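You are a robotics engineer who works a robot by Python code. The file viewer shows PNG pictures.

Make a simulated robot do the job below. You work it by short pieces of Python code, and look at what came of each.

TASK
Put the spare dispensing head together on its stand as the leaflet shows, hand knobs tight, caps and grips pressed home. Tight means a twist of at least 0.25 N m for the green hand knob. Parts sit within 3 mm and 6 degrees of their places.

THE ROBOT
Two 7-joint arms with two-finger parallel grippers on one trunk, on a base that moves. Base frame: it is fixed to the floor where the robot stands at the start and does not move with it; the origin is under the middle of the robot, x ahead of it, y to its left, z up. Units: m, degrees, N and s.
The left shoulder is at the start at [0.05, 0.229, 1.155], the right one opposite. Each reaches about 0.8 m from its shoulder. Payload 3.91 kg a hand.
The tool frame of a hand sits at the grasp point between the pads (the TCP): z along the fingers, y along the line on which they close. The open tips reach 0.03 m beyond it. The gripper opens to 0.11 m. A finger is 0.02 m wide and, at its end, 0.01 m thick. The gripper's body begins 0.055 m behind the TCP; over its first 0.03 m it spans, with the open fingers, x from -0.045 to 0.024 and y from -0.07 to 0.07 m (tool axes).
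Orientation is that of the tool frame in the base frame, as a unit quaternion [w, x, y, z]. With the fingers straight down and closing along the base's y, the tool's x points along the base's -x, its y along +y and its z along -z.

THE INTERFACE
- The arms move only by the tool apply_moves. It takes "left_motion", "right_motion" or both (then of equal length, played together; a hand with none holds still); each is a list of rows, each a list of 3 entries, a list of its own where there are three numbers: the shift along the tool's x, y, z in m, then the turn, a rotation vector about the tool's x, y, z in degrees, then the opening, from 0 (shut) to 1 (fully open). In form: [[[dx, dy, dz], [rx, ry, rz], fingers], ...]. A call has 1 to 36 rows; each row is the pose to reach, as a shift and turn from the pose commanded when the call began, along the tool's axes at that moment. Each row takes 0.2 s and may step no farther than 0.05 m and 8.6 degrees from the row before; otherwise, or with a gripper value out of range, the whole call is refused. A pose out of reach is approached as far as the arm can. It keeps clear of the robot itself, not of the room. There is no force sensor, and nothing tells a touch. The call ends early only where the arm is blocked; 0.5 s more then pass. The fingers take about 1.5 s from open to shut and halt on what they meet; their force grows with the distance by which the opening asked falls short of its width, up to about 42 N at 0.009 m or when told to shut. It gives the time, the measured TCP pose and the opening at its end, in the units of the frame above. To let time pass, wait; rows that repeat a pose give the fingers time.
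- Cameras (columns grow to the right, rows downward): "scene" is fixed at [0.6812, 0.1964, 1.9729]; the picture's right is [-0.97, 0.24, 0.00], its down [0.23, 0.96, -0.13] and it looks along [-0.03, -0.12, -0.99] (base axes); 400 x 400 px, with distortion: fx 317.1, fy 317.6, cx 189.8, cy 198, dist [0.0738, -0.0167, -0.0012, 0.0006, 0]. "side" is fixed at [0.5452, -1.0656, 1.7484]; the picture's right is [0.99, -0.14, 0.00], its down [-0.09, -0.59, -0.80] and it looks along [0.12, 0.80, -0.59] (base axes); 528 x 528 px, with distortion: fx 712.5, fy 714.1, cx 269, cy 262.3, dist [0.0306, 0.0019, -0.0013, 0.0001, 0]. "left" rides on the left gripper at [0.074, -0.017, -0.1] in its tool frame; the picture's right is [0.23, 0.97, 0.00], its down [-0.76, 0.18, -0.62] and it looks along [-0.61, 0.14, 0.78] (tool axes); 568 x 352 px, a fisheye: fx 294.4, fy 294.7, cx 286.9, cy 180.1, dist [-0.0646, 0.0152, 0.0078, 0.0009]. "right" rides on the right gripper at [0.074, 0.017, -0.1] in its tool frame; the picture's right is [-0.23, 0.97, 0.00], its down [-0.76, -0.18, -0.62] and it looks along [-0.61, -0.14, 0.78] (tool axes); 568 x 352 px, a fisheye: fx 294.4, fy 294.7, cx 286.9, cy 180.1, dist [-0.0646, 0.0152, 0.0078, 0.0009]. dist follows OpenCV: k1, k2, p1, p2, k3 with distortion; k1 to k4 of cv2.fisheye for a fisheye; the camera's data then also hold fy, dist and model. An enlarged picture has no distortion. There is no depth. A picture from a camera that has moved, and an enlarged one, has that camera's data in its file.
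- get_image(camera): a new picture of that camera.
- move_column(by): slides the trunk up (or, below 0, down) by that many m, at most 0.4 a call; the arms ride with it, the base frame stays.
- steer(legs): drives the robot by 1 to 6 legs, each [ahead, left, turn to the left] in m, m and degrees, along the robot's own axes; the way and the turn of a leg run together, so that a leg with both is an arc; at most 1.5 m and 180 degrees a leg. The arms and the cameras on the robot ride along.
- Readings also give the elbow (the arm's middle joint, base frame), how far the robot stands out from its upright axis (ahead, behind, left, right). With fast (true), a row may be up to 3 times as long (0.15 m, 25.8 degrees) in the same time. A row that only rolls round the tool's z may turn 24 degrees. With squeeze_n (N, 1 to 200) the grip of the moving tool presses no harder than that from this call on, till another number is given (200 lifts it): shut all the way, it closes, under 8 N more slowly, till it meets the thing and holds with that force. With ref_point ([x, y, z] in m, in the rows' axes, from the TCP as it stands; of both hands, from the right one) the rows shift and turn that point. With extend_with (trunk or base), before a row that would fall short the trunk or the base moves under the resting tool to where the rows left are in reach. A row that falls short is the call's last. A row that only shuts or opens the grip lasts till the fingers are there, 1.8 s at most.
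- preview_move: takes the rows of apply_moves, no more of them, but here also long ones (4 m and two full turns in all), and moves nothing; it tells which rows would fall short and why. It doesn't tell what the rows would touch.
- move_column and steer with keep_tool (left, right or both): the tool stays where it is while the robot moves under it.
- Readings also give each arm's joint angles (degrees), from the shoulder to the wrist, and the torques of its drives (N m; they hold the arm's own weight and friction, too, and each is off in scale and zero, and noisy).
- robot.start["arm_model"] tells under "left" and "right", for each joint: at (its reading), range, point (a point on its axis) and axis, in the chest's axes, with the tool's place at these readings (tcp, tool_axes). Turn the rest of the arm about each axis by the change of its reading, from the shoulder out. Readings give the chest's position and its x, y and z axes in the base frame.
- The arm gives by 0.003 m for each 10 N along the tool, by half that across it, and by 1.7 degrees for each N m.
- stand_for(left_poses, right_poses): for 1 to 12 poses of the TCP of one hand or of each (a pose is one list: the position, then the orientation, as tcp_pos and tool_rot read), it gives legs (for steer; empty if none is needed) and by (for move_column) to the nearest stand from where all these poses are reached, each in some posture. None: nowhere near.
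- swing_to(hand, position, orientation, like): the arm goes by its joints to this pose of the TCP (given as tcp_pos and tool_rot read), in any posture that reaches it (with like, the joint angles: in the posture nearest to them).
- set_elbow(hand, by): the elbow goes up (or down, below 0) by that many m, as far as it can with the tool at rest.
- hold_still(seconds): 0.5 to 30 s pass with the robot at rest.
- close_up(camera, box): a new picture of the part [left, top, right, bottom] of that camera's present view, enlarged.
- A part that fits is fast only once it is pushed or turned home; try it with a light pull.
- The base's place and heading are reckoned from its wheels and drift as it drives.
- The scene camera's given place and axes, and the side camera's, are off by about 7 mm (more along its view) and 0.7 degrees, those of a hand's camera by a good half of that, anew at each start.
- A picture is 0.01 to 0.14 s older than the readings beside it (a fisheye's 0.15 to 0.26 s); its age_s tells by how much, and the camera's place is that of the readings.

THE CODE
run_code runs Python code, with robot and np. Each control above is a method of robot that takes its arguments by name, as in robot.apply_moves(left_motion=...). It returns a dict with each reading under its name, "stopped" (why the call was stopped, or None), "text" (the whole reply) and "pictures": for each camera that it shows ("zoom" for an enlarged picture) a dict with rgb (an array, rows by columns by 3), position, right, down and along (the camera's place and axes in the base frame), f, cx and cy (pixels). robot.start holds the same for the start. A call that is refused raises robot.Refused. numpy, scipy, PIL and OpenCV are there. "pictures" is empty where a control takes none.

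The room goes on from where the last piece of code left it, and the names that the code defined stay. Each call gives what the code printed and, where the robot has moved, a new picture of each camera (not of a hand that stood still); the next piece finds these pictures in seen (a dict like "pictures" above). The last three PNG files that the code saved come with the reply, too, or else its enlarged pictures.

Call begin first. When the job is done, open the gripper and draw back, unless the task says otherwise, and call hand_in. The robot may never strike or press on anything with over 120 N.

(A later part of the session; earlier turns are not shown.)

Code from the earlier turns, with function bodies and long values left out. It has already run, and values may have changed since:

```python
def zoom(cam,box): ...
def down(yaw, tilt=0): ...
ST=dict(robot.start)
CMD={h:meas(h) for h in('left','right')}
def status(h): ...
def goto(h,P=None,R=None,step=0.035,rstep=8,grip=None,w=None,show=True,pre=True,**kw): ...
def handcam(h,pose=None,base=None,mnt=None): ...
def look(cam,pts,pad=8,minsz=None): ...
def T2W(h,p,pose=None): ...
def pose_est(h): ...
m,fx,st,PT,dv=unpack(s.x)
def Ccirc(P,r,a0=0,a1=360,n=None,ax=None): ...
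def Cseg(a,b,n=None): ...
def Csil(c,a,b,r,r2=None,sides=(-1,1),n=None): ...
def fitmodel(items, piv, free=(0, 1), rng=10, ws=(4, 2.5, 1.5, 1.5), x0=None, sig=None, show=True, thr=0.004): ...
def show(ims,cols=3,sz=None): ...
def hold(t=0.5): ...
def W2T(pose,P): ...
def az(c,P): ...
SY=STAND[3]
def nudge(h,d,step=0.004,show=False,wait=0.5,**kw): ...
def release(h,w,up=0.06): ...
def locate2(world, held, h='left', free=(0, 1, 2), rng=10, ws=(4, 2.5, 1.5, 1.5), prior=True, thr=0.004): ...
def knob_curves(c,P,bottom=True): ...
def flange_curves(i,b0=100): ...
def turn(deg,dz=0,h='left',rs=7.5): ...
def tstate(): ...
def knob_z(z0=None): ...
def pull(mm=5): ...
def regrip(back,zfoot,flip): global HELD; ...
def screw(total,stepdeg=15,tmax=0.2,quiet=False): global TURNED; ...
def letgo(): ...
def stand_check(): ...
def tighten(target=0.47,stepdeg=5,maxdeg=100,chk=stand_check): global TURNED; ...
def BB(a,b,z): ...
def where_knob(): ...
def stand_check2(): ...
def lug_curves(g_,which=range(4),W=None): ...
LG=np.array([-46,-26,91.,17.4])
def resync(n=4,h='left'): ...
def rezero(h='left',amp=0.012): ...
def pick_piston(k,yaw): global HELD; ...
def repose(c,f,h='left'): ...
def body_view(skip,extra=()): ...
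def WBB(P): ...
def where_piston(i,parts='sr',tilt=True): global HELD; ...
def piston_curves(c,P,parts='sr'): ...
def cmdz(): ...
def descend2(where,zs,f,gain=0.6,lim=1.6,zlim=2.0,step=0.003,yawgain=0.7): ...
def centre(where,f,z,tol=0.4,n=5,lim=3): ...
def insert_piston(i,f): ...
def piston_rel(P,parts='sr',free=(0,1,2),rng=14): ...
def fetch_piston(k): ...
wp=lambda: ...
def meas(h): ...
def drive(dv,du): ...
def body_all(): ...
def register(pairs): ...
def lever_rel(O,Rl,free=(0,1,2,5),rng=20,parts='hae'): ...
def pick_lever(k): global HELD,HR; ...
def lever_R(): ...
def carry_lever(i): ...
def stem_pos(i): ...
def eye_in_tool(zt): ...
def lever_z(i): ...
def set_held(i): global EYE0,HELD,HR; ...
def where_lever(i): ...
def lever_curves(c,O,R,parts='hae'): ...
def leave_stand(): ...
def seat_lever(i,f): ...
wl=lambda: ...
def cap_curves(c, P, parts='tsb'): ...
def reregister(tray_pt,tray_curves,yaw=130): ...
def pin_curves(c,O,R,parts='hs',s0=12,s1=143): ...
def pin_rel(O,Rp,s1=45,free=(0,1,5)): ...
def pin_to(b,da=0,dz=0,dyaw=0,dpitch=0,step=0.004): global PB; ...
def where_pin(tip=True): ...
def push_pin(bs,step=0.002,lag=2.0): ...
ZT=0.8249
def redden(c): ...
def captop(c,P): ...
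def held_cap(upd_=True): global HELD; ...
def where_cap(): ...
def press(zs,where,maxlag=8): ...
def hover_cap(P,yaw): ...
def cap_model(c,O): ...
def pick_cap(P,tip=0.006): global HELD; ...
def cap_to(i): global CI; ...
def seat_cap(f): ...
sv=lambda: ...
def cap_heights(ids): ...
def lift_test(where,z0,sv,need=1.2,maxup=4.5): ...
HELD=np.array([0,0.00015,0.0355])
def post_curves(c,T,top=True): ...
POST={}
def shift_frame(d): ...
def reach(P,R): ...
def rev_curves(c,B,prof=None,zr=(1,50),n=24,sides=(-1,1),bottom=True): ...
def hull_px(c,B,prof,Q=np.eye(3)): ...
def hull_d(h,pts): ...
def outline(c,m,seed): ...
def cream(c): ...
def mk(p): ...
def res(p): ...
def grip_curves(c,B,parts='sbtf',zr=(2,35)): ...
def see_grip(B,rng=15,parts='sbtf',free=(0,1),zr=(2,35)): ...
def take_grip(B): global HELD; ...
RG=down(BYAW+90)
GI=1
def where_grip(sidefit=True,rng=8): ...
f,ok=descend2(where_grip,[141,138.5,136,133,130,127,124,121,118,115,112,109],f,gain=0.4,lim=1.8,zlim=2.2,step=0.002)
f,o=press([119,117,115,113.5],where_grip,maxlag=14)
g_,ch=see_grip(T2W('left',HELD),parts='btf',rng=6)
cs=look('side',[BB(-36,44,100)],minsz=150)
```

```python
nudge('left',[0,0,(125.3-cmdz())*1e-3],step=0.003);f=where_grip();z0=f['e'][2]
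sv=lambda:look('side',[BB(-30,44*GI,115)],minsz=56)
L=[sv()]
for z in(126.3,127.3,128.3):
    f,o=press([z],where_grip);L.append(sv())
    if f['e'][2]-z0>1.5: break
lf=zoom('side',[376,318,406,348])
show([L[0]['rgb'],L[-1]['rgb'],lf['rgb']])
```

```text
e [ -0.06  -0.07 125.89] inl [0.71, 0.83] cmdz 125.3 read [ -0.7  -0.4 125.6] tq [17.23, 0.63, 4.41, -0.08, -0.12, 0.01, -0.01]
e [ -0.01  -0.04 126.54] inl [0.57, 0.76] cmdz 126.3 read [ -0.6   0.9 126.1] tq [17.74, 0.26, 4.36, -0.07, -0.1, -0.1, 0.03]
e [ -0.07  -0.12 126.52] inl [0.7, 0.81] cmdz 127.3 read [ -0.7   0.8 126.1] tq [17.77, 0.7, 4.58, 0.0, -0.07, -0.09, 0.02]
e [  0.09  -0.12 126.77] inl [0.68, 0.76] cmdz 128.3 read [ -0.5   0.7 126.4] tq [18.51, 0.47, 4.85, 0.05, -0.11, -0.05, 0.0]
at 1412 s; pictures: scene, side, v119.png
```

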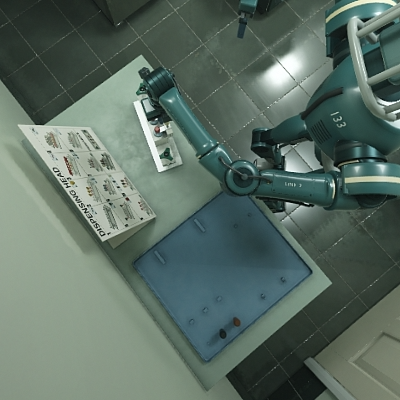

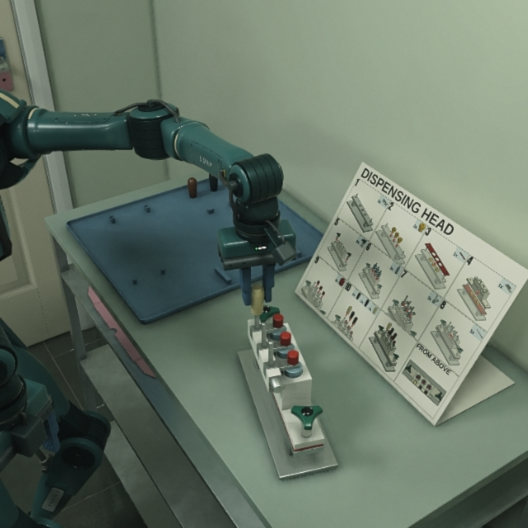

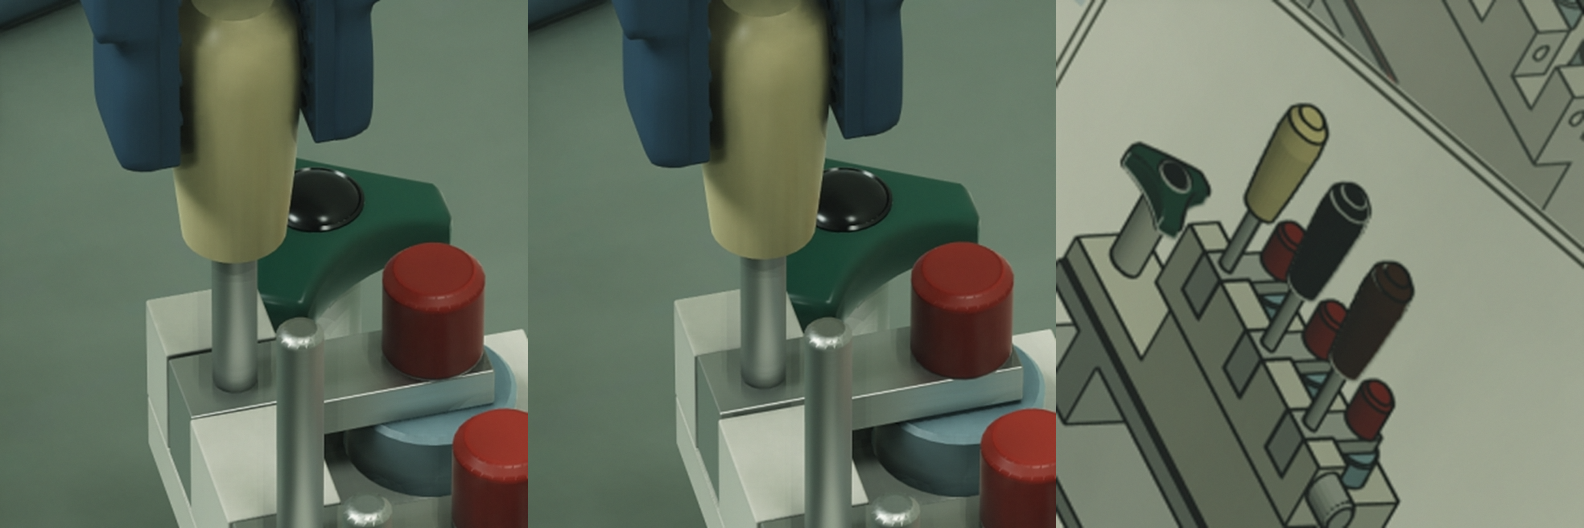

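```python
nudge('left',[0,0,(117-cmdz())*1e-3],step=0.002);print(ST['left_joint torques'])
nudge('left',[0,0,(125.3-cmdz())*1e-3],step=0.003);f=where_grip()
release('left',0.036,up=0.042)
O=BB(POST[1][0],POST[1][1],126);cs=look('side',[O+[0,0,0.01]],minsz=70)
g=fitmodel([(cs,grip_curves(cs,O,'sb',(2,30)))],O,free=(0,2,4),rng=6,thr=0.002);print(WBB(g['P']))
show(g['ims'])
```

```text
[8.6, -0.22, 0.84, 0.33, 0.19, -0.12, 0.02]
e [  0.6    0.54 125.87] inl [0.62, 0.79] cmdz 125.3 read [ -0.8   1.5 126.3] tq [15.77, 0.69, 3.52, -0.11, -0.19, 0.22, 0.03]
fit [0.48 0.   0.37 0.   0.01 0.  ] P [ 0.667  -0.1903  1.0042] inl 0.98 mad 0.07
[-35.3004  43.7042 126.3748]
at 1418 s; pictures: scene, left, side, v120.png
```

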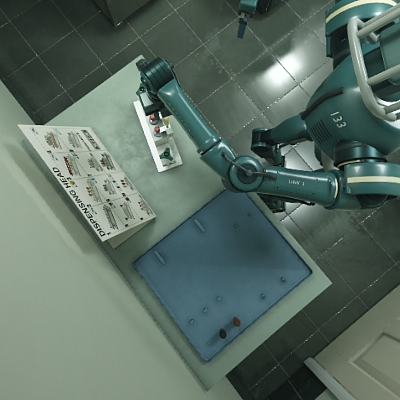

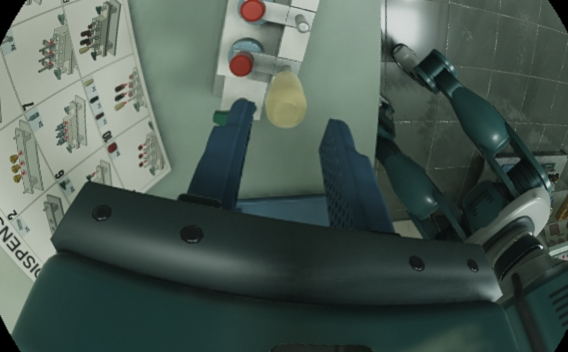

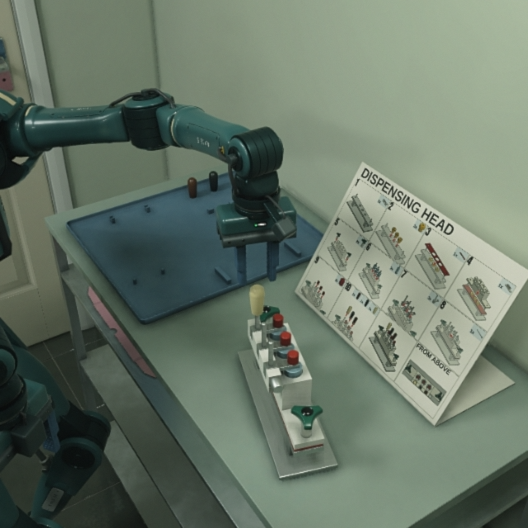

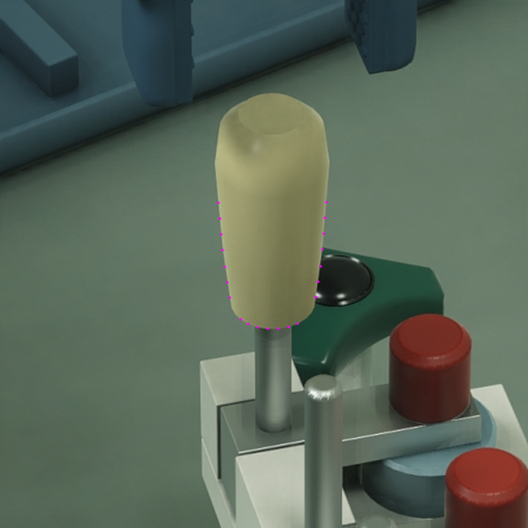

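```python
goto('left',BB(-45,110,228),show=False);goto('left',[0.61,0.10,1.12],down(135),show=False)
drive(0.0,-0.12);print(ST['stopped'])
rezero()
goto('left',[0.64,-0.06,1.125],down(165),show=False,grip=1.0)
goto('left',BB(-30,20,238),down(SY+180));hold(1)
ch=look('left',[BB(a,b,z) for a,z in((-46,91),(24,70)) for b in(-68,68)],pad=25)
cu=[Cseg(BB(24,-65,69.6),BB(24,65,69.6),50)]+[Cseg(BB(-20,s*68,69.6),BB(23,s*68,69.6),20) for s in(-1,1)]+lug_curves(LG)
ch=handcam('left',meas('left'),ch);f1=fitmodel([(ch,cu)],BB(0,0,80),free=(0,1,2,5),rng=40,sig=[15,15,1,1,1,2])
show(f1['ims'])
```

```text
[  0.1269  -0.0391 -15.8   ] [0.1785, -0.1463, -16.1]
None
resync [-1.7  1.3  0. ] [ 0.01 -0.09 -0.05]
left P[ 0.6779 -0.2138  1.1153] dP(mm)[ 2.9 -0.5 -0.5] dR[0.22 0.13 0.17] w=0.1102 q=[107.9, 20.3, -91.4, 79.4, -74.2, 97.9, 82.6]
fit [ 0.57  2.42 -0.74  0.    0.    0.01] P [ 0.7076 -0.2273  0.9571] inl 0.92 mad 0.17
at 1432 s; pictures: scene, right, left, side, v121.png
```

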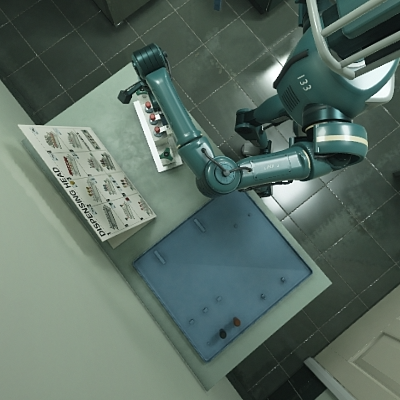

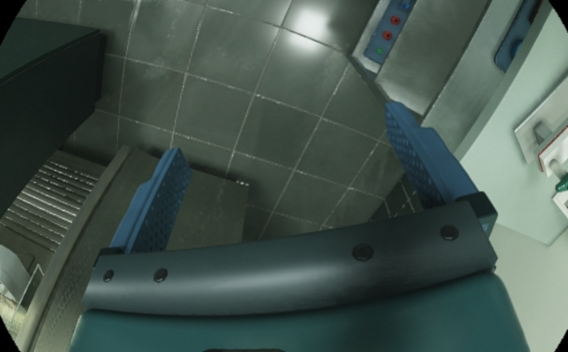

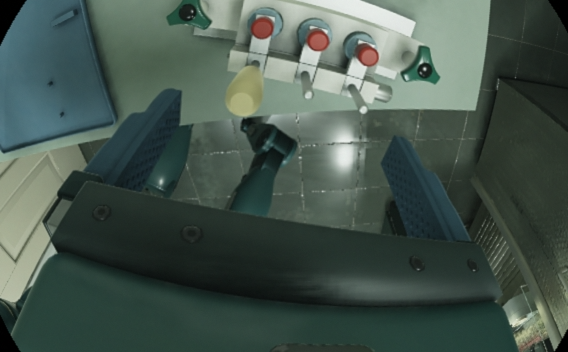

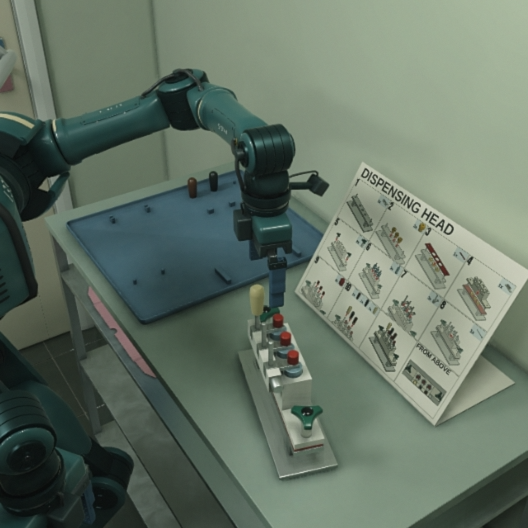

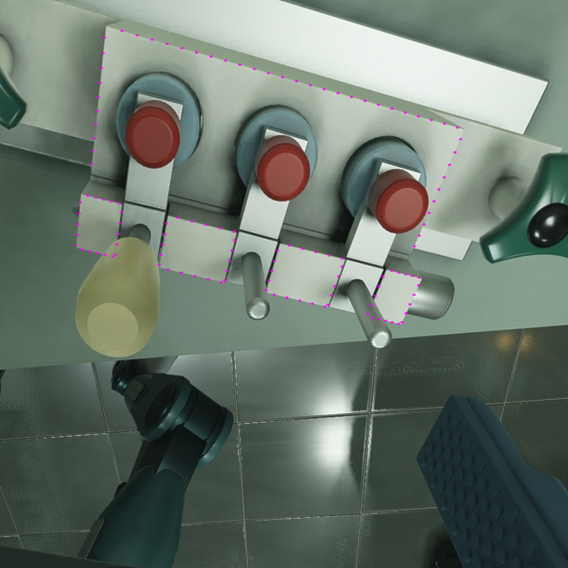

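```python
shift_frame(np.r_[-f1['x'][:2]*1e-3,0])
print(reach(BB(-36,-44,230),RG))
goto('left',[0.63,-0.02,1.125],down(160),show=False,grip=0.4)
goto('left',[0.62,0.25,1.03],down(130),show=False)
g2=PT['g2'].copy()
goto('left',[0.63,0.45,0.97],down(115.3),show=False)
goto('left',np.r_[g2[:2],0.935],down(115.3),step=0.02);hold(1);resync(4)
print(reach(np.r_[g2[:2],0.877],down(115.3)))
B=np.r_[g2[:2],ZT];f,ch=see_grip(B,rng=45,parts='sbf')
show(f['ims']+[g(ch['rgb'],0.6) if callable(g) else ch['rgb']])
```

```text
every row is in reach
left P[0.6511 0.5059 0.9328] dP(mm)[-0.6 -1.1 -2.2] dR[-0.19  0.12  0.09] w=0.0437 q=[89.4, 88.9, -100.5, 45.3, -82.2, 82.3, -92.7]
resync [ 1.  -0.2 -1.7] [-0.18  0.17 -0.02]
every row is in reach
fit [-1.43  0.95  0.    0.    0.    0.  ] P [0.6502 0.5079 0.8249] inl 0.66 mad 0.36
  in tool [ -2.2    1.27 108.43]
at 1441 s; pictures: scene, left, side, v122.png
```

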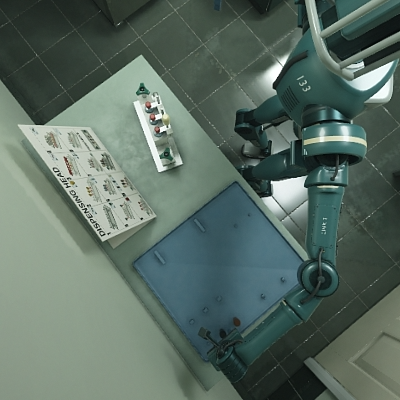

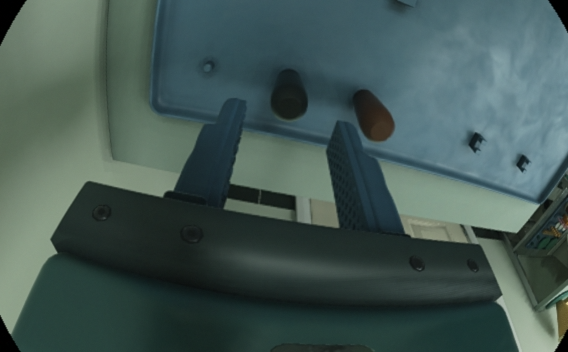

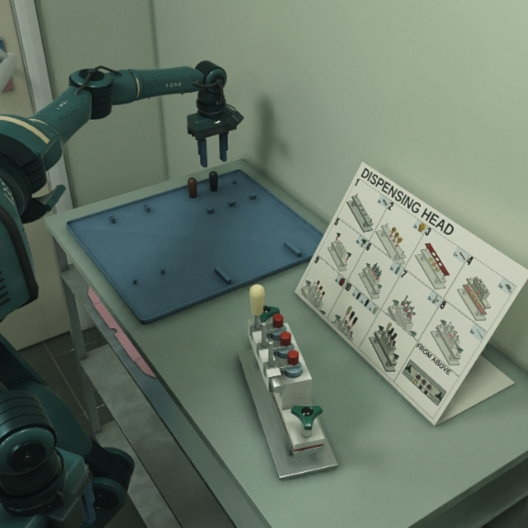

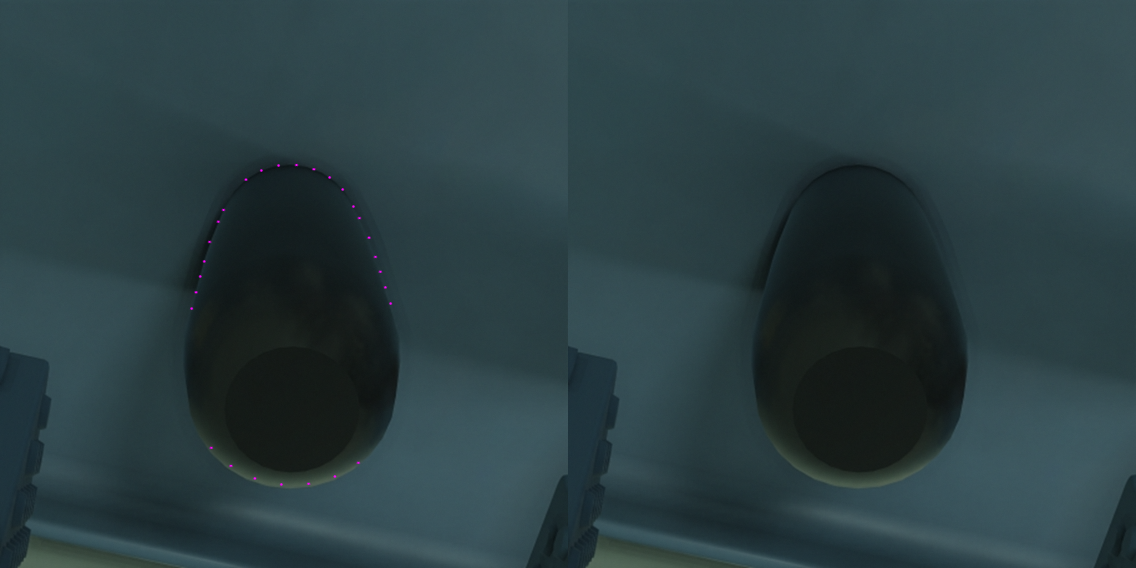

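```python
def approach_grip(B):
    goto('left',np.r_[B[:2],0.912],step=0.01,grip=0.038/0.11,show=False);hold(1)
    f,ch=see_grip(B);assert f['inl']>0.4 and np.linalg.norm(f['x'][:2])<4;B=f['P']
    goto('left',np.r_[B[:2],0.895],step=0.006,pre=False,show=False);hold()
    f,ch=see_grip(B);assert f['inl']>0.4 and np.linalg.norm(f['x'][:2])<3;return f['P']
B=approach_grip(f['P'])
show(take_grip(B))
```

```text
fit [-1.21  0.78  0.    0.    0.    0.  ] P [0.649  0.5087 0.8249] inl 0.82 mad 0.48
  in tool [-1.36  0.4  87.1 ]
fit [ 0.54 -1.5   0.    0.    0.    0.  ] P [0.6496 0.5072 0.8249] inl 0.53 mad 0.37
  in tool [ 1.48 -0.13 70.1 ]
fit [ 1.63 -0.24  0.    0.    0.    0.  ] P [0.6512 0.507  0.8249] inl 0.53 mad 0.39
  in tool [ 0.82 -1.59 54.  ]
fit [-0.32  0.49  0.    0.    0.    0.  ] P [0.6509 0.5075 0.8249] inl 0.39 mad 0.40
  in tool [-0.58  0.23 53.99]
0.0225
left P[0.6511 0.5062 0.8798] dP(mm)[-0.4 -1.   0.9] dR[ 0.15 -0.02  0.11] w=0.0219 q=[80.1, 86.0, -105.4, 42.0, -71.2, 73.0, -95.2]
fit [0.2  0.84 0.   0.   0.   0.  ] P [0.6514 0.5078 0.9044] inl 0.58 mad 0.17
  in tool [-0.67 -0.39 54.44]
at 1455 s; pictures: scene, left, side, v123.png
```

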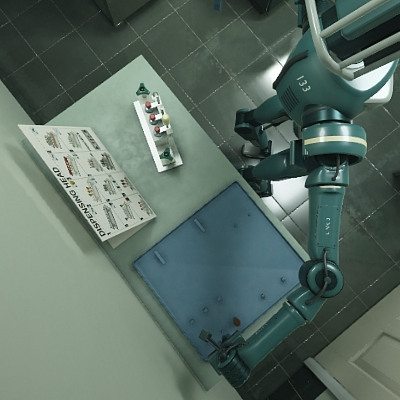

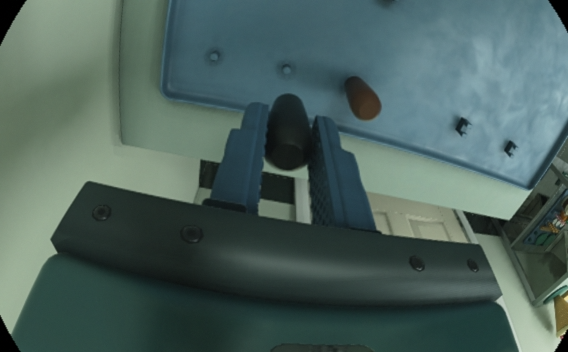

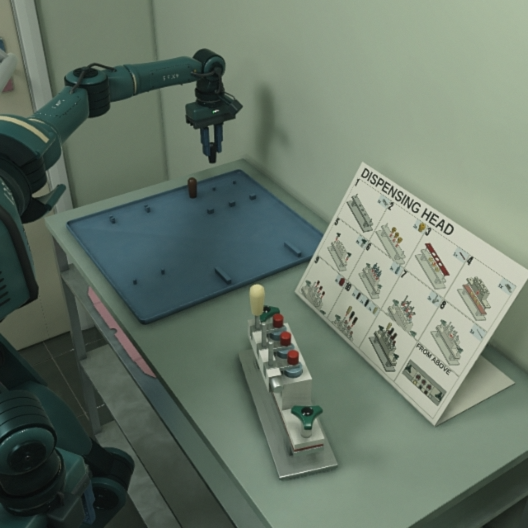

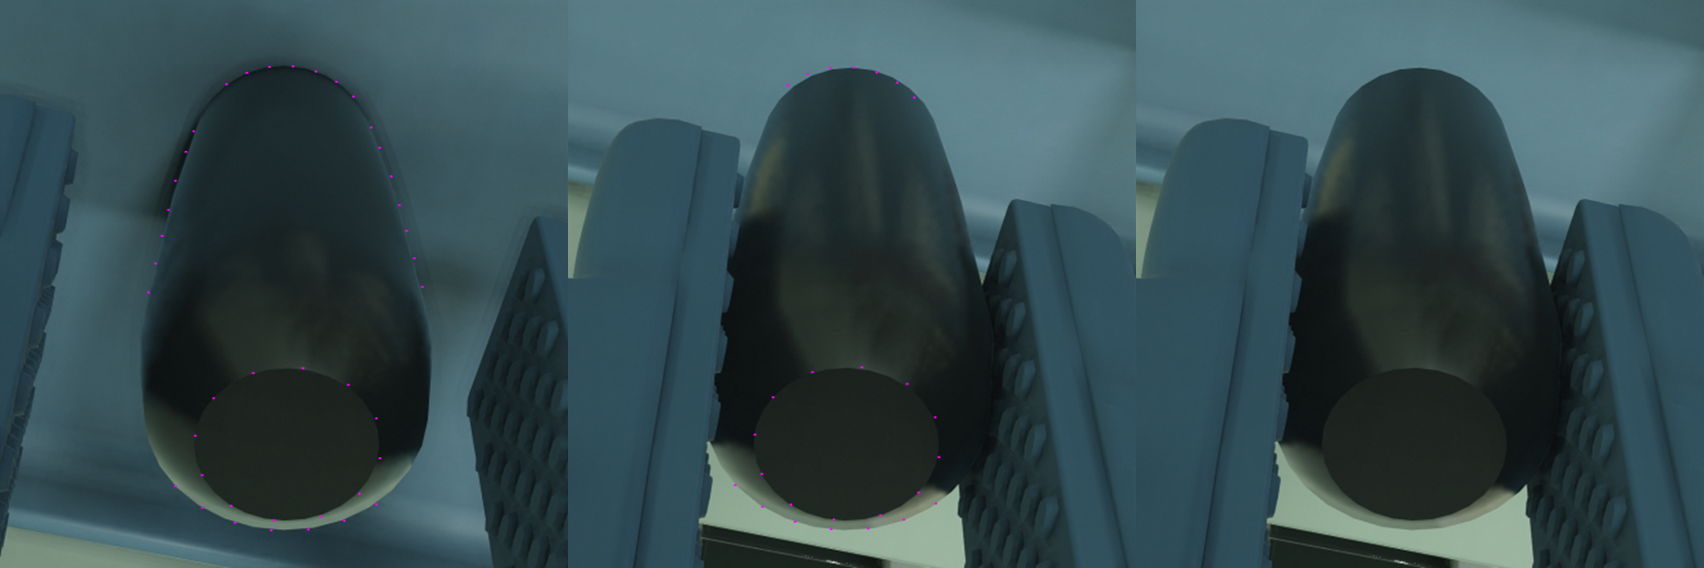

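```python
def grip_to(i):
    global GI,HELD
    GI=i
    goto('left',[0.63,0.40,1.02],down(115),show=False);goto('left',[0.60,0.12,1.10],down(105),show=False)
    goto('left',BB(-115,130,190)-RG@HELD,RG,show=False);goto('left',BB(-115,44*i,180)-RG@HELD,RG,show=False)
    goto('left',BB(-70,44*i,160)-RG@HELD,RG,step=0.02,show=False);goto('left',BB(-36,44*i,156)-RG@HELD,RG,step=0.01);hold(1);resync(4)
    g_,ch=see_grip(T2W('left',HELD),parts='sb',rng=6,zr=(2,14))
    if g_['inl']>0.5: HELD=W2T(CMD['left'],g_['P'])
    f=where_grip(rng=22);f0=where_grip(False,rng=22)
    show(f['ims']+g_['ims']);return f
HELD[1]=0.00005
f=grip_to(0)
```

```text
left P[ 0.6708 -0.2338  1.0888] dP(mm)[-0.6  0.7  0.6] dR[ 0.26 -0.23  0.23] w=0.0219 q=[101.8, 18.1, -86.4, 79.7, -80.5, 99.2, -4.7]
resync [-0.2  0.4 -0.5] [ 0.31 -0.16  0.19]
fit [-0.29 -0.15  0.    0.    0.    0.  ] P [ 0.6709 -0.2332  1.0333] inl 0.60 mad 0.45
  in tool [-0.56  0.35 54.44]
e [  0.37   1.31 156.82] inl [0.5, 0.43] cmdz 155.5 read [ -1.5   0.6 156.5] tq [15.46, 0.6, 5.56, -0.88, -0.1, -0.05, 0.03]
e [  0.43   1.31 156.6 ] inl [0.5] cmdz 155.5 read [ -1.5   0.6 156.5] tq [15.46, 0.6, 5.56, -0.88, -0.1, -0.05, 0.03]
at 1467 s; pictures: scene, left, side, v124.png
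```

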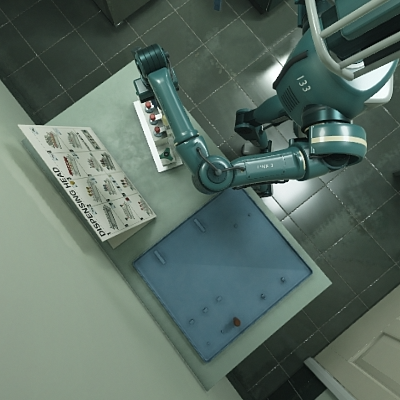

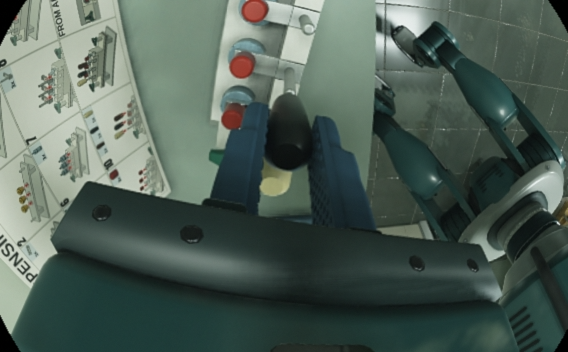

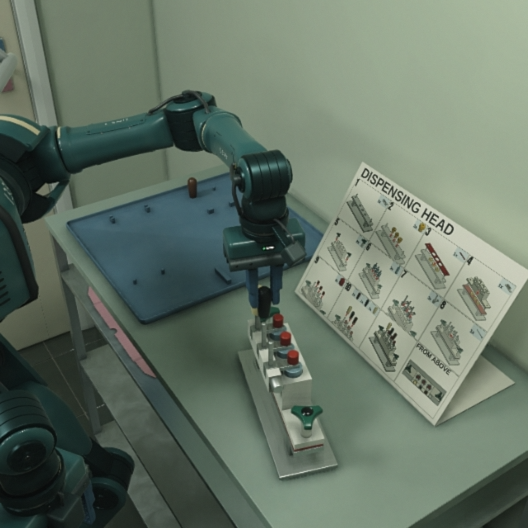

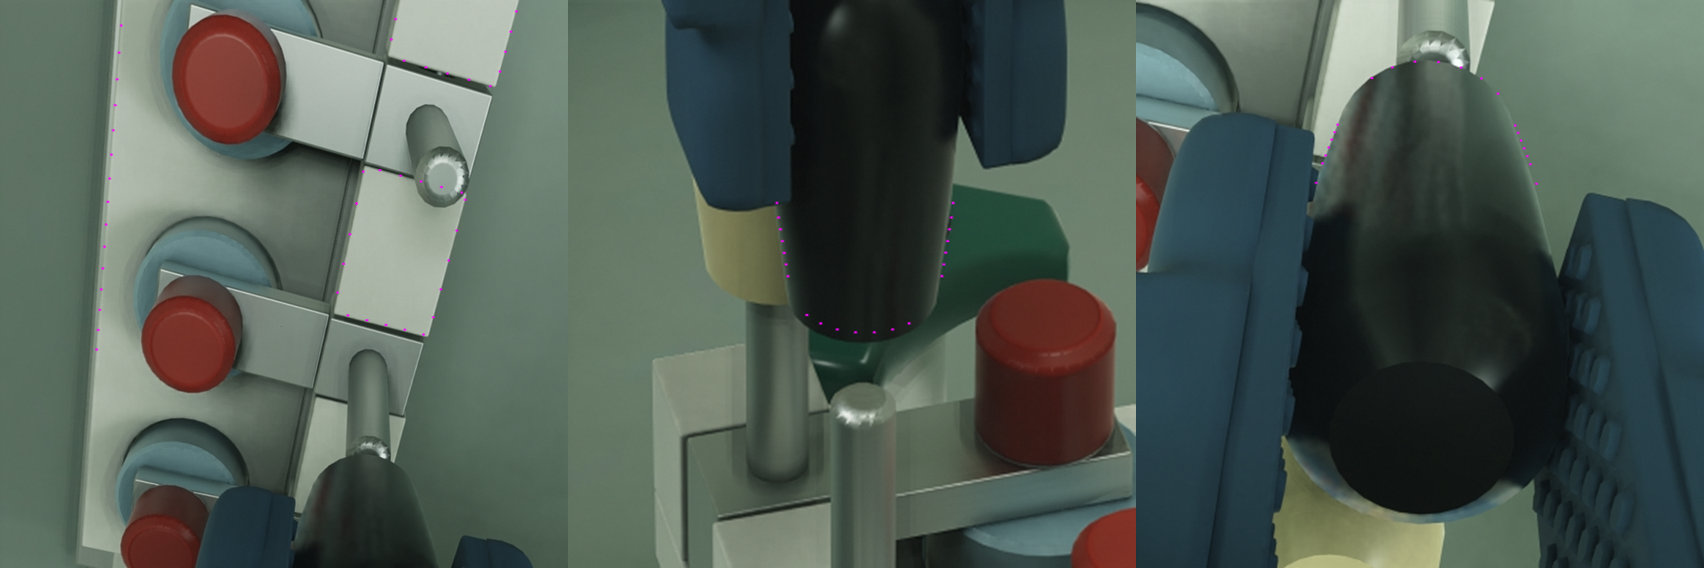

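```python
CAPS={1:(0.2,44.8),0:(0.3,-0.35),-1:(-0.37,-44.04)}
def where_grip(sidefit=True,rng=8,ws=(7,4,2.5,1.5,1.5)):
    O=T2W('left',HELD);b=44*GI
    lag=(meas('left')[0]-CMD['left'][0])
    ch=look('left',[BB(-36,b,100),BB(-46,max(b-75,-90),91),BB(24,max(b-75,-90),70),BB(24,min(b+40,68),70)],pad=6)
    cu=[Cseg(BB(24,max(b-55,-66),69.6),BB(24,min(b+40,66),69.6),40)]+lug_curves(LG,[j for j in range(4) if GI-1<j<=GI+1])
    if GI==-1: cu+=[Cseg(BB(-24,-68,69.6),BB(23,-68,69.6),30)]
    Oc=BB(*CAPS[GI],90.9);cu+=cap_model(ch,Oc)+[Ccirc(Oc+[0,0,0.0158],0.0089,az(ch,Oc)+90,az(ch,Oc)+130,n=6),Ccirc(Oc+[0,0,0.0158],0.0089,az(ch,Oc)+230,az(ch,Oc)+270,n=6)]
    if GI>-1:
        Oc=BB(*CAPS[GI-1],90.9);a=az(ch,Oc);cu+=[Ccirc(Oc+[0,0,0.0155],0.0089,a+70,a+290,n=24)]
        T=BB(*POST[GI-1]);a=az(ch,T);cu+=[Ccirc(T-[0,0,0.0015],0.004,a+90,a+270,n=12)]
    cs=look('side',[O+lag+[0,0,0.02],O+lag-[0,0,0.02]],pad=4,minsz=44)
    held=[(cs,grip_curves(cs,O,'sb',(2,14)))] if sidefit else []
    f=locate2([(ch,cu)],held,free=(0,1,2,5),rng=rng,thr=0.002,ws=ws)
    e=WBB(T2W('left',HELD,f['pose']))-[POST[GI][0],POST[GI][1],0]
    print('e',np.round(e,2),'inl',f['inl'],'cmdz %.1f'%cmdz(),'read',np.round(WBB(T2W('left',HELD,meas('left')))-[POST[GI][0],POST[GI][1],0],1),'tq',ST['left_joint torques'])
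    return dict(e=e,ims=f['ims'],pose=f['pose'],cs=cs)
HELD[1]=0.0001
f=where_grip(rng=16);f0=where_grip(False,rng=16)
show(f['ims']+f0['ims'])
```

```text
e [  0.56   1.44 156.09] inl [0.65, 0.33] cmdz 155.5 read [ -1.3   0.6 156.5] tq [15.46, 0.6, 5.56, -0.88, -0.1, -0.05, 0.03]
e [  0.61   1.39 156.39] inl [0.72] cmdz 155.5 read [ -1.3   0.6 156.5] tq [15.46, 0.6, 5.56, -0.88, -0.1, -0.05, 0.03]
at 1467 s; pictures: v125.png
```

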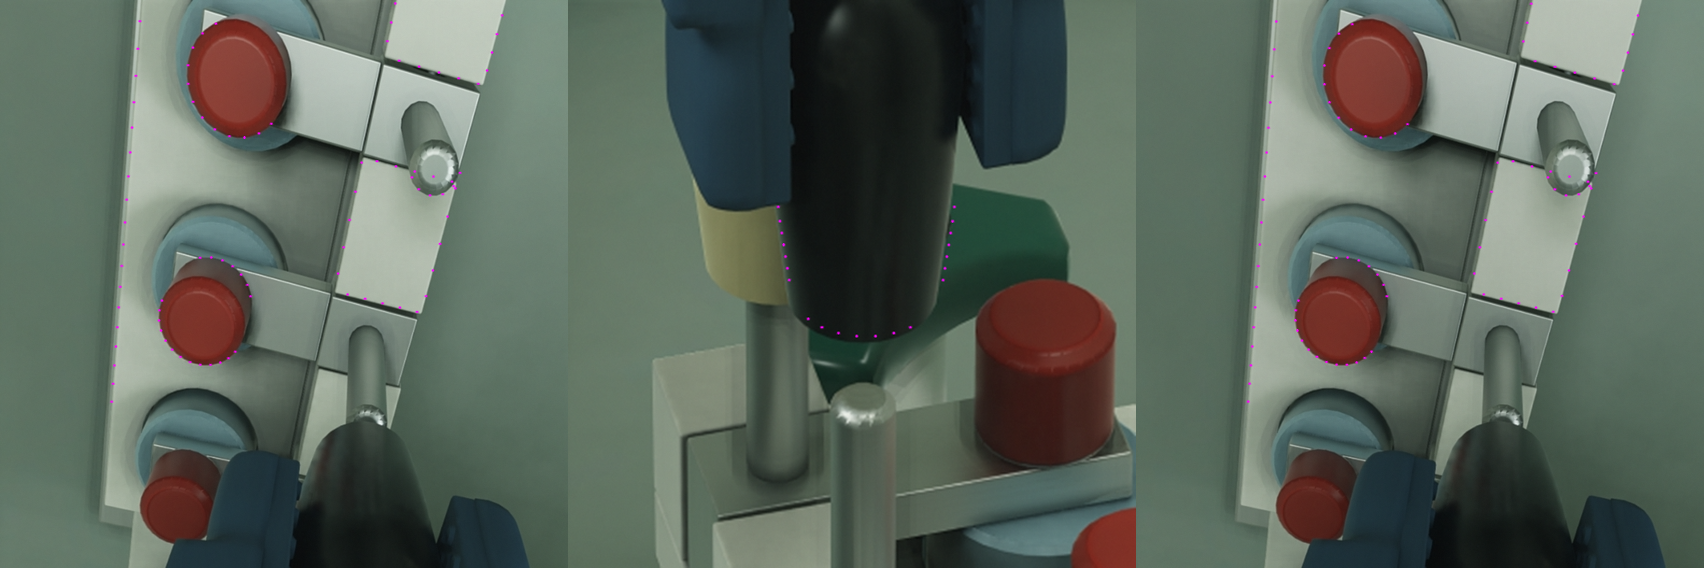

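```python
goto('left',BB(POST[0][0],POST[0][1]-0.3,157)+(T2W('left',HELD)-T2W('left',HELD,f['pose']))*0.7-RG@HELD,RG,step=0.003,show=False,pre=False);hold(1)
def direct():
    pose=pose_est('left');O=T2W('left',HELD,pose)
    cs=look('side',[O-[0,0,0.008]],minsz=34)
    g1=fitmodel([(cs,grip_curves(cs,O,'sb',(2,12)))],O,free=(0,2),rng=14,show=False,thr=0.002)
    T=BB(*POST[GI]);a=az(cs,T)
    g2=fitmodel([(cs,Csil(cs,T-[0,0,0.02],T-[0,0,0.003],0.004,n=16)+[Ccirc(T,0.0026,a+120,a+240,n=10)])],T,free=(0,2),rng=5,show=False,thr=0.002)
    ch=look('left',[T2W('left',HELD)+[0,0,-0.004]],minsz=70)
    g3=fitmodel([(ch,Csil(ch,T-[0,0,0.045],T-[0,0,0.003],0.004,n=20)+[Ccirc(T,0.0024,az(ch,T)-80,az(ch,T)+80,n=14),Ccirc(T-[0,0,0.049],0.004,az(ch,T)-70,az(ch,T)+70,n=14)])],T,free=(0,1),rng=14,show=False,thr=0.002)
    print('side grip',np.round(WBB(g1['P']),2),round(g1['inl'],2),'side post',np.round(WBB(g2['P']),2),round(g2['inl'],2),'| hand post',np.round(WBB(g3['P']),2),round(g3['inl'],2),'cmd grip',np.round(WBB(T2W('left',HELD)),2),'post',np.round(POST[GI],2))
    return g1,g2,g3,cs,ch
g1_,g2_,g3_,cs,ch=direct();f=where_grip();print(status('left'))
show(g1_['ims']+g2_['ims']+g3_['ims'])
```

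```text
side grip [-36.06  -0.64 156.41] 0.74 side post [-35.46   0.33 140.03] 0.93 | hand post [-36.29   0.26 140.3 ] 0.76 cmd grip [-36.24  -0.78 156.59] post [-35.39   0.32 140.3 ]
e [ -0.17  -0.77 156.59] inl [0.71, 0.36] cmdz 156.6 read [ -0.5  -0.9 157.9] tq [15.44, 0.58, 5.33, -0.78, -0.09, -0.04, 0.0]
left P[ 0.6715 -0.2348  1.0901] dP(mm)[0.2 0.3 1.3] dR[-0.15 -0.17  0.07] w=0.0219 q=[101.7, 18.1, -86.2, 79.7, -80.3, 99.0, -4.6]
at 1468 s; pictures: scene, side, v126.png
```

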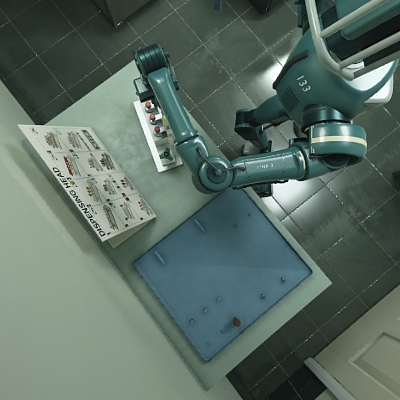

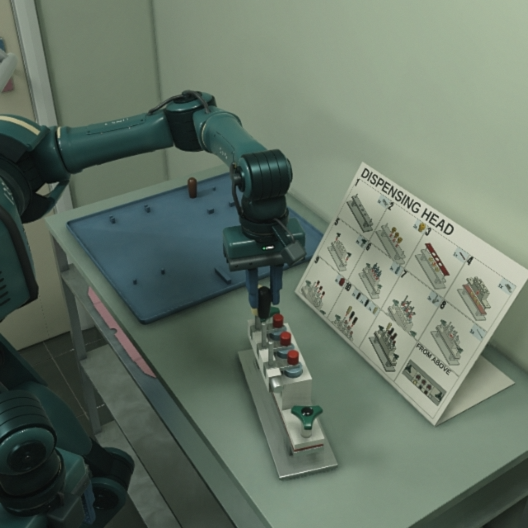

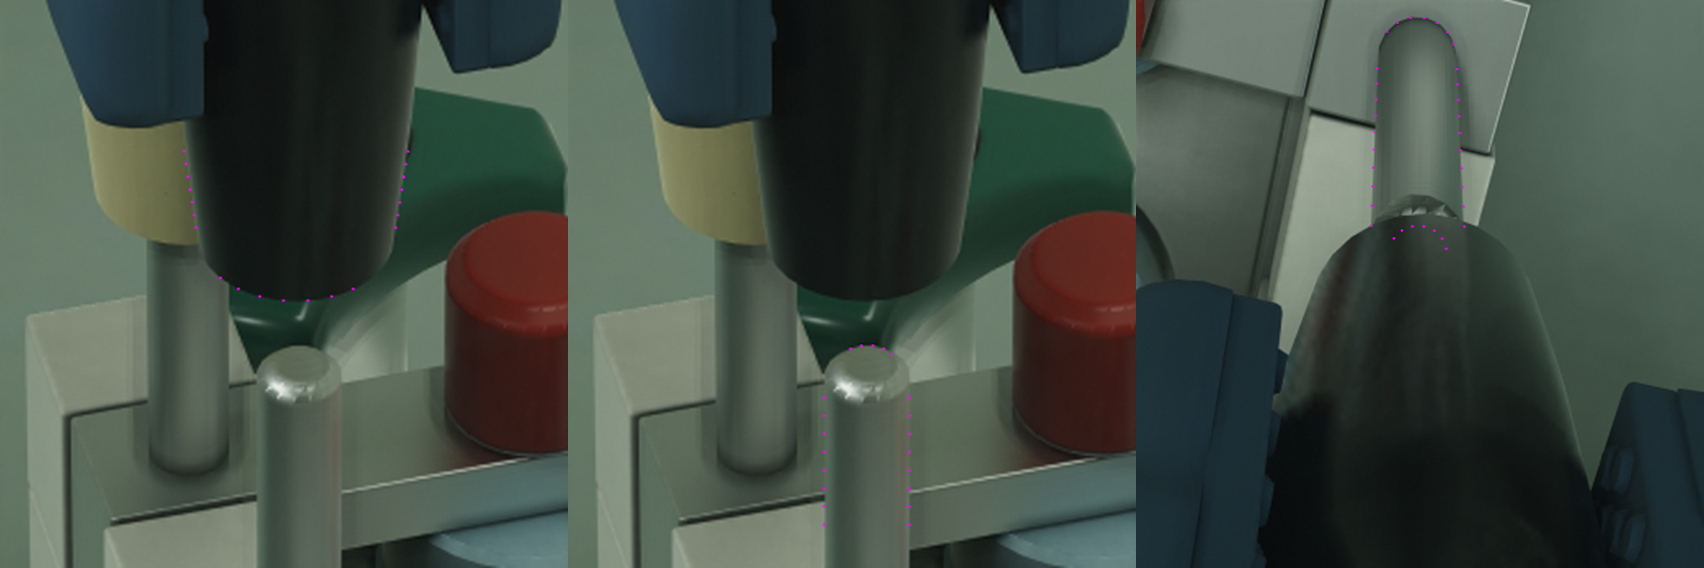

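```python
f,ok=descend2(where_grip,[149,144],f,lim=3,zlim=3,step=0.004)
f,ok=centre(where_grip,f,144);print(ok)
if ok:
    f,ok=descend2(where_grip,[141,138.5,136,133,130,127.5],f,gain=0.4,lim=1.8,zlim=2.2,step=0.002)
g_,ch=see_grip(T2W('left',HELD),parts='btf',rng=6)
show(f['ims']+g_['ims'])
```

```text
e [  1.04  -1.05 149.7 ] inl [0.76, 0.26] cmdz 149.0 read [  0.1  -3.2 148.5] tq [15.92, 0.11, 5.41, -0.72, -0.08, -0.05, 0.03]
e [ -0.04   0.06 144.54] inl [0.79, 0.36] cmdz 144.0 read [ -0.2  -0.1 145. ] tq [15.45, 0.89, 5.44, -0.77, -0.09, -0.06, 0.05]
True
e [ -0.95  -0.46 140.55] inl [0.81, 0.29] cmdz 141.0 read [ -1.3  -2.  139.8] tq [15.68, 0.82, 5.42, -0.69, -0.09, -0.06, -0.03]
e [ -0.71  -0.52 139.4 ] inl [0.81, 0.4] cmdz 138.5 read [ -1.6  -1.1 139.3] tq [15.0, 0.11, 5.12, -0.55, 0.03, -0.04, 0.06]
e [  0.38   0.32 135.75] inl [0.81, 0.4] cmdz 136.0 read [ -0.4  -0.9 134.9] tq [15.77, 0.88, 5.46, -0.75, -0.12, -0.01, 0.01]
e [  0.7    0.82 131.7 ] inl [0.77, 0.48] cmdz 133.0 read [ -0.6   0.5 131.7] tq [15.61, 0.88, 5.45, -0.66, -0.12, 0.01, 0.02]
e [ -0.28   0.15 129.69] inl [0.78, 0.4] cmdz 130.0 read [ -0.5  -0.1 130.1] tq [15.44, 0.43, 5.59, -0.65, 0.01, -0.01, 0.03]
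e [  0.28  -0.16 127.43] inl [0.85, 0.4] cmdz 127.5 read [ -1.   -0.1 127.6] tq [15.97, 1.04, 5.58, -0.58, -0.1, -0.03, 0.03]
fit [ 0.29 -0.01  0.    0.    0.    0.  ] P [ 0.6712 -0.2337  1.0053] inl 0.60 mad 0.30
  in tool [-0.51 -0.18 54.44]
at 1480 s; pictures: scene, left, side, v127.png
```

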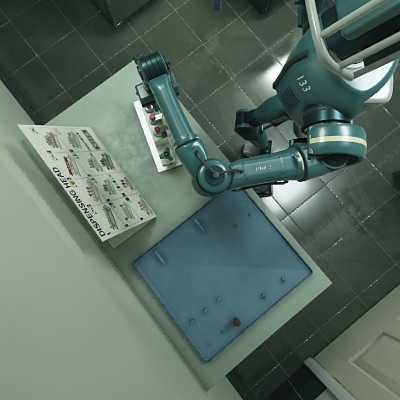

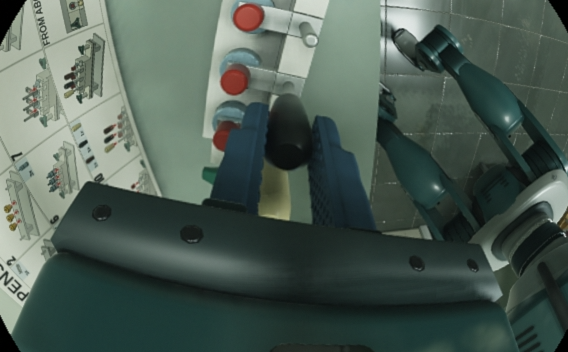

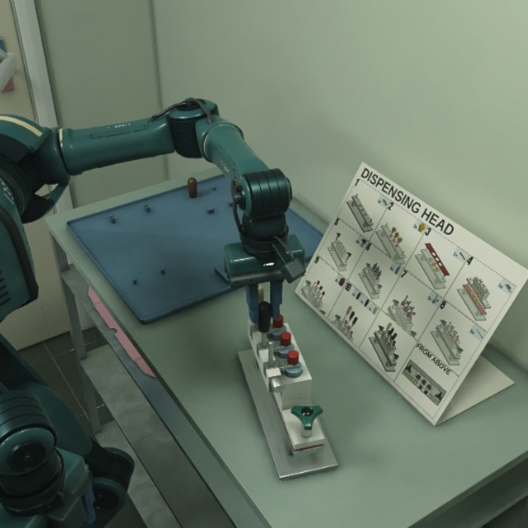

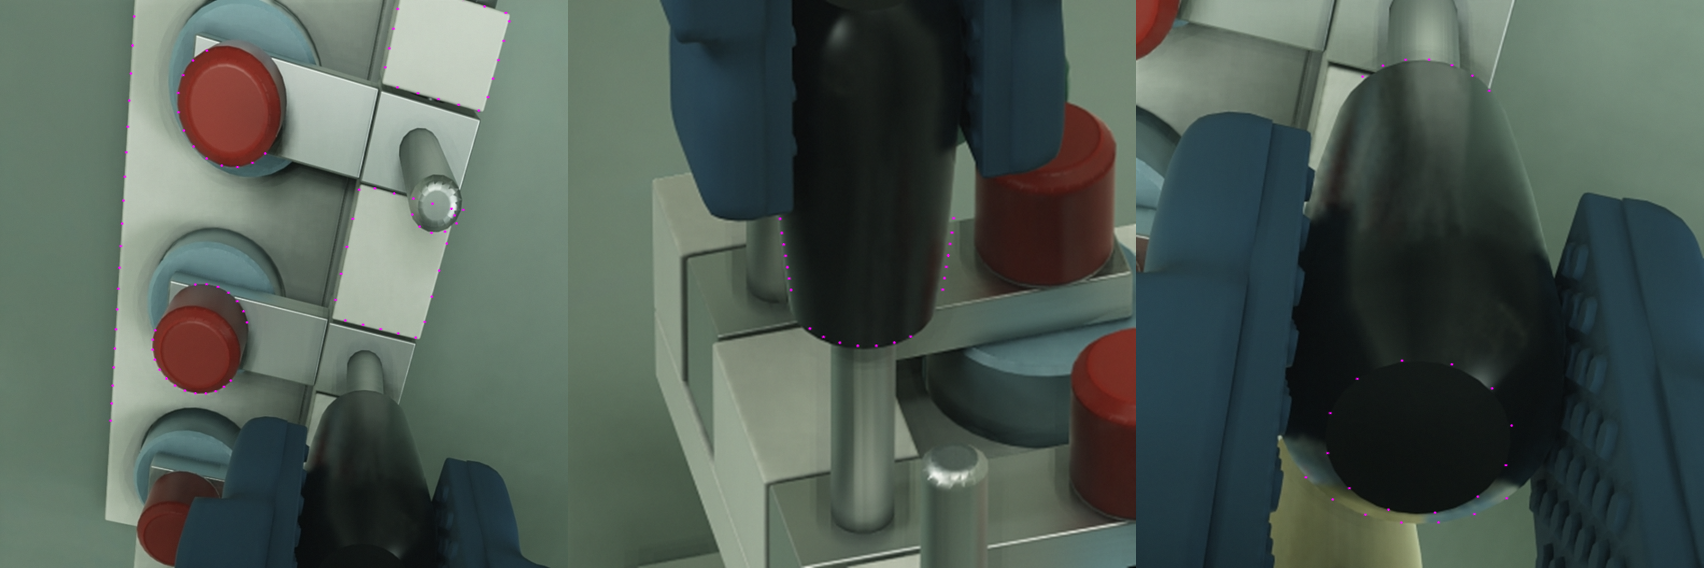

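```python
def seat_grip():
    for z in(124,121,118,115.5,114):
        nudge('left',[0,0,(z-cmdz())*1e-3],step=0.001);print(z,'read %.1f'%WBB(T2W('left',HELD,meas('left')))[2],ST['left_joint torques'])
    nudge('left',[0,0,(125.3-cmdz())*1e-3],step=0.003);f=where_grip();z0=f['e'][2]
    sv=lambda:look('side',[BB(-30,44*GI,112)],minsz=50)
    L=[sv()];z=z0-0.3
    for k in range(4):
        z+=0.9;f,o=press([z],where_grip);L.append(sv())
        if f['e'][2]-z0>1.6 or z-f['e'][2]>1.6: break
    d=np.abs(L[0]['rgb'].astype(int)-L[-1]['rgb']).sum(2);d=np.repeat(np.clip(d*2,0,255).astype(np.uint8)[...,None],3,2)
    show([L[0]['rgb'],L[-1]['rgb'],d]);return f
f=seat_grip()
```

```text
124 read 127.3 [12.48, 0.1, 3.79, -0.29, 0.24, 0.01, 0.04]
121 read 127.3 [10.1, -0.01, 2.35, -0.09, 0.07, -0.14, -0.01]
118 read 127.2 [7.7, -0.23, 0.63, 0.17, 0.08, -0.29, 0.06]
115.5 read 125.9 [5.48, -0.71, -0.41, 0.63, 0.13, -0.47, 0.03]
114 read 125.9 [5.63, -0.69, -0.65, 0.43, 0.23, -0.33, 0.02]
e [ -0.04  -1.46 127.2 ] inl [0.83, 0.43] cmdz 125.3 read [ -1.9  -2.  127.4] tq [13.92, 0.35, 4.68, -0.35, 0.04, -0.03, 0.03]
e [  0.92  -1.16 127.46] inl [0.8, 0.48] cmdz 127.8 read [ -0.3  -2.  128. ] tq [16.52, 0.19, 6.15, -0.78, -0.22, -0.12, 0.02]
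e [  0.6   -0.72 127.63] inl [0.82, 0.48] cmdz 128.7 read [  0.1  -1.2 127.1] tq [16.27, 1.37, 5.84, -0.9, -0.08, 0.27, 0.03]
e [  0.78  -0.73 127.81] inl [0.78, 0.45] cmdz 129.6 read [  0.1  -1.2 127.3] tq [17.77, 0.0, 6.65, -0.97, -0.17, 0.09, -0.01]
at 1494 s; pictures: scene, side, v128.png
```

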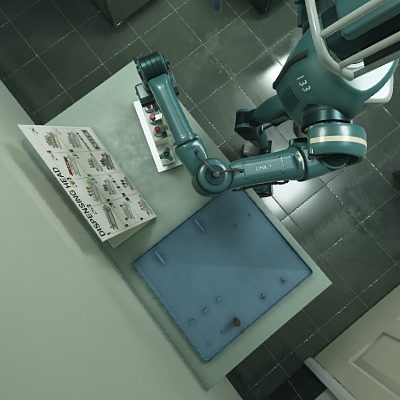

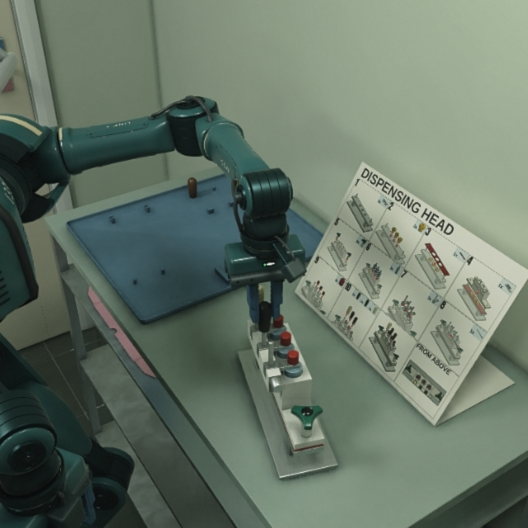

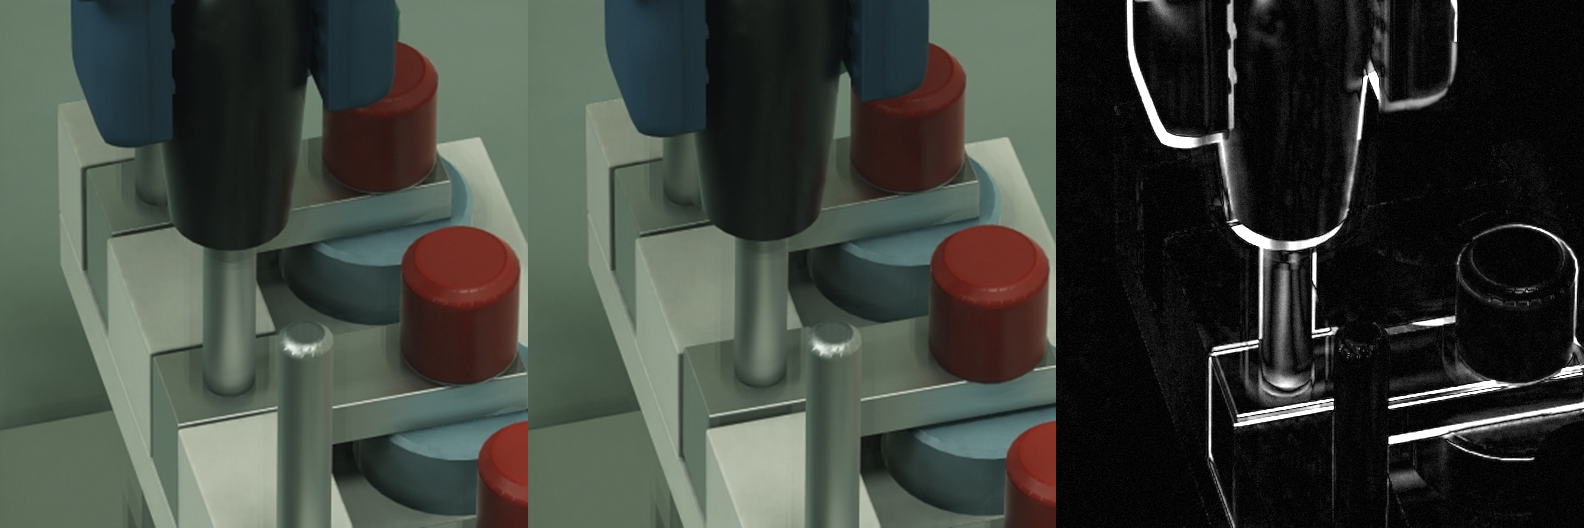

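```python
def finish_grip():
    nudge('left',[0,0,(116-cmdz())*1e-3],step=0.002);print(ST['left_joint torques'])
    nudge('left',[0,0,(125.8-cmdz())*1e-3],step=0.003);f=where_grip()
    release('left',0.036,up=0.06)
    return grip_height(GI)
def grip_height(i):
    O=BB(POST[i][0],POST[i][1],126.3);cs=look('side',[O+[0,0,0.008]],minsz=70);a=az(cs,O)
    cu=grip_curves(cs,O,'sb',(2,30))+[Ccirc(O+[0,0,0.0505],0.007,a+130,a+230,n=10),Ccirc(O-[0,0,0.0353],0.004,a-60,a+60,n=2)]
    g=fitmodel([(cs,cu[:-1])],O,free=(0,2,4),rng=8,thr=0.002);print(i,np.round(WBB(g['P']),2))
    return g['ims']
show(finish_grip())
```

```text
[7.36, 0.04, 0.58, 0.15, -0.05, -0.14, 0.03]
e [ -0.05  -0.76 126.96] inl [0.63, 0.48] cmdz 125.8 read [ -2.3  -1.5 125.7] tq [14.33, -0.01, 4.92, -0.18, 0.24, 0.14, 0.01]
fit [-0.92  0.    0.14  0.    0.74  0.  ] P [ 0.6709 -0.2334  1.0042] inl 0.71 mad 0.33
0 [-36.3    0.42 126.44]
at 1501 s; pictures: scene, left, side, v129.png
```

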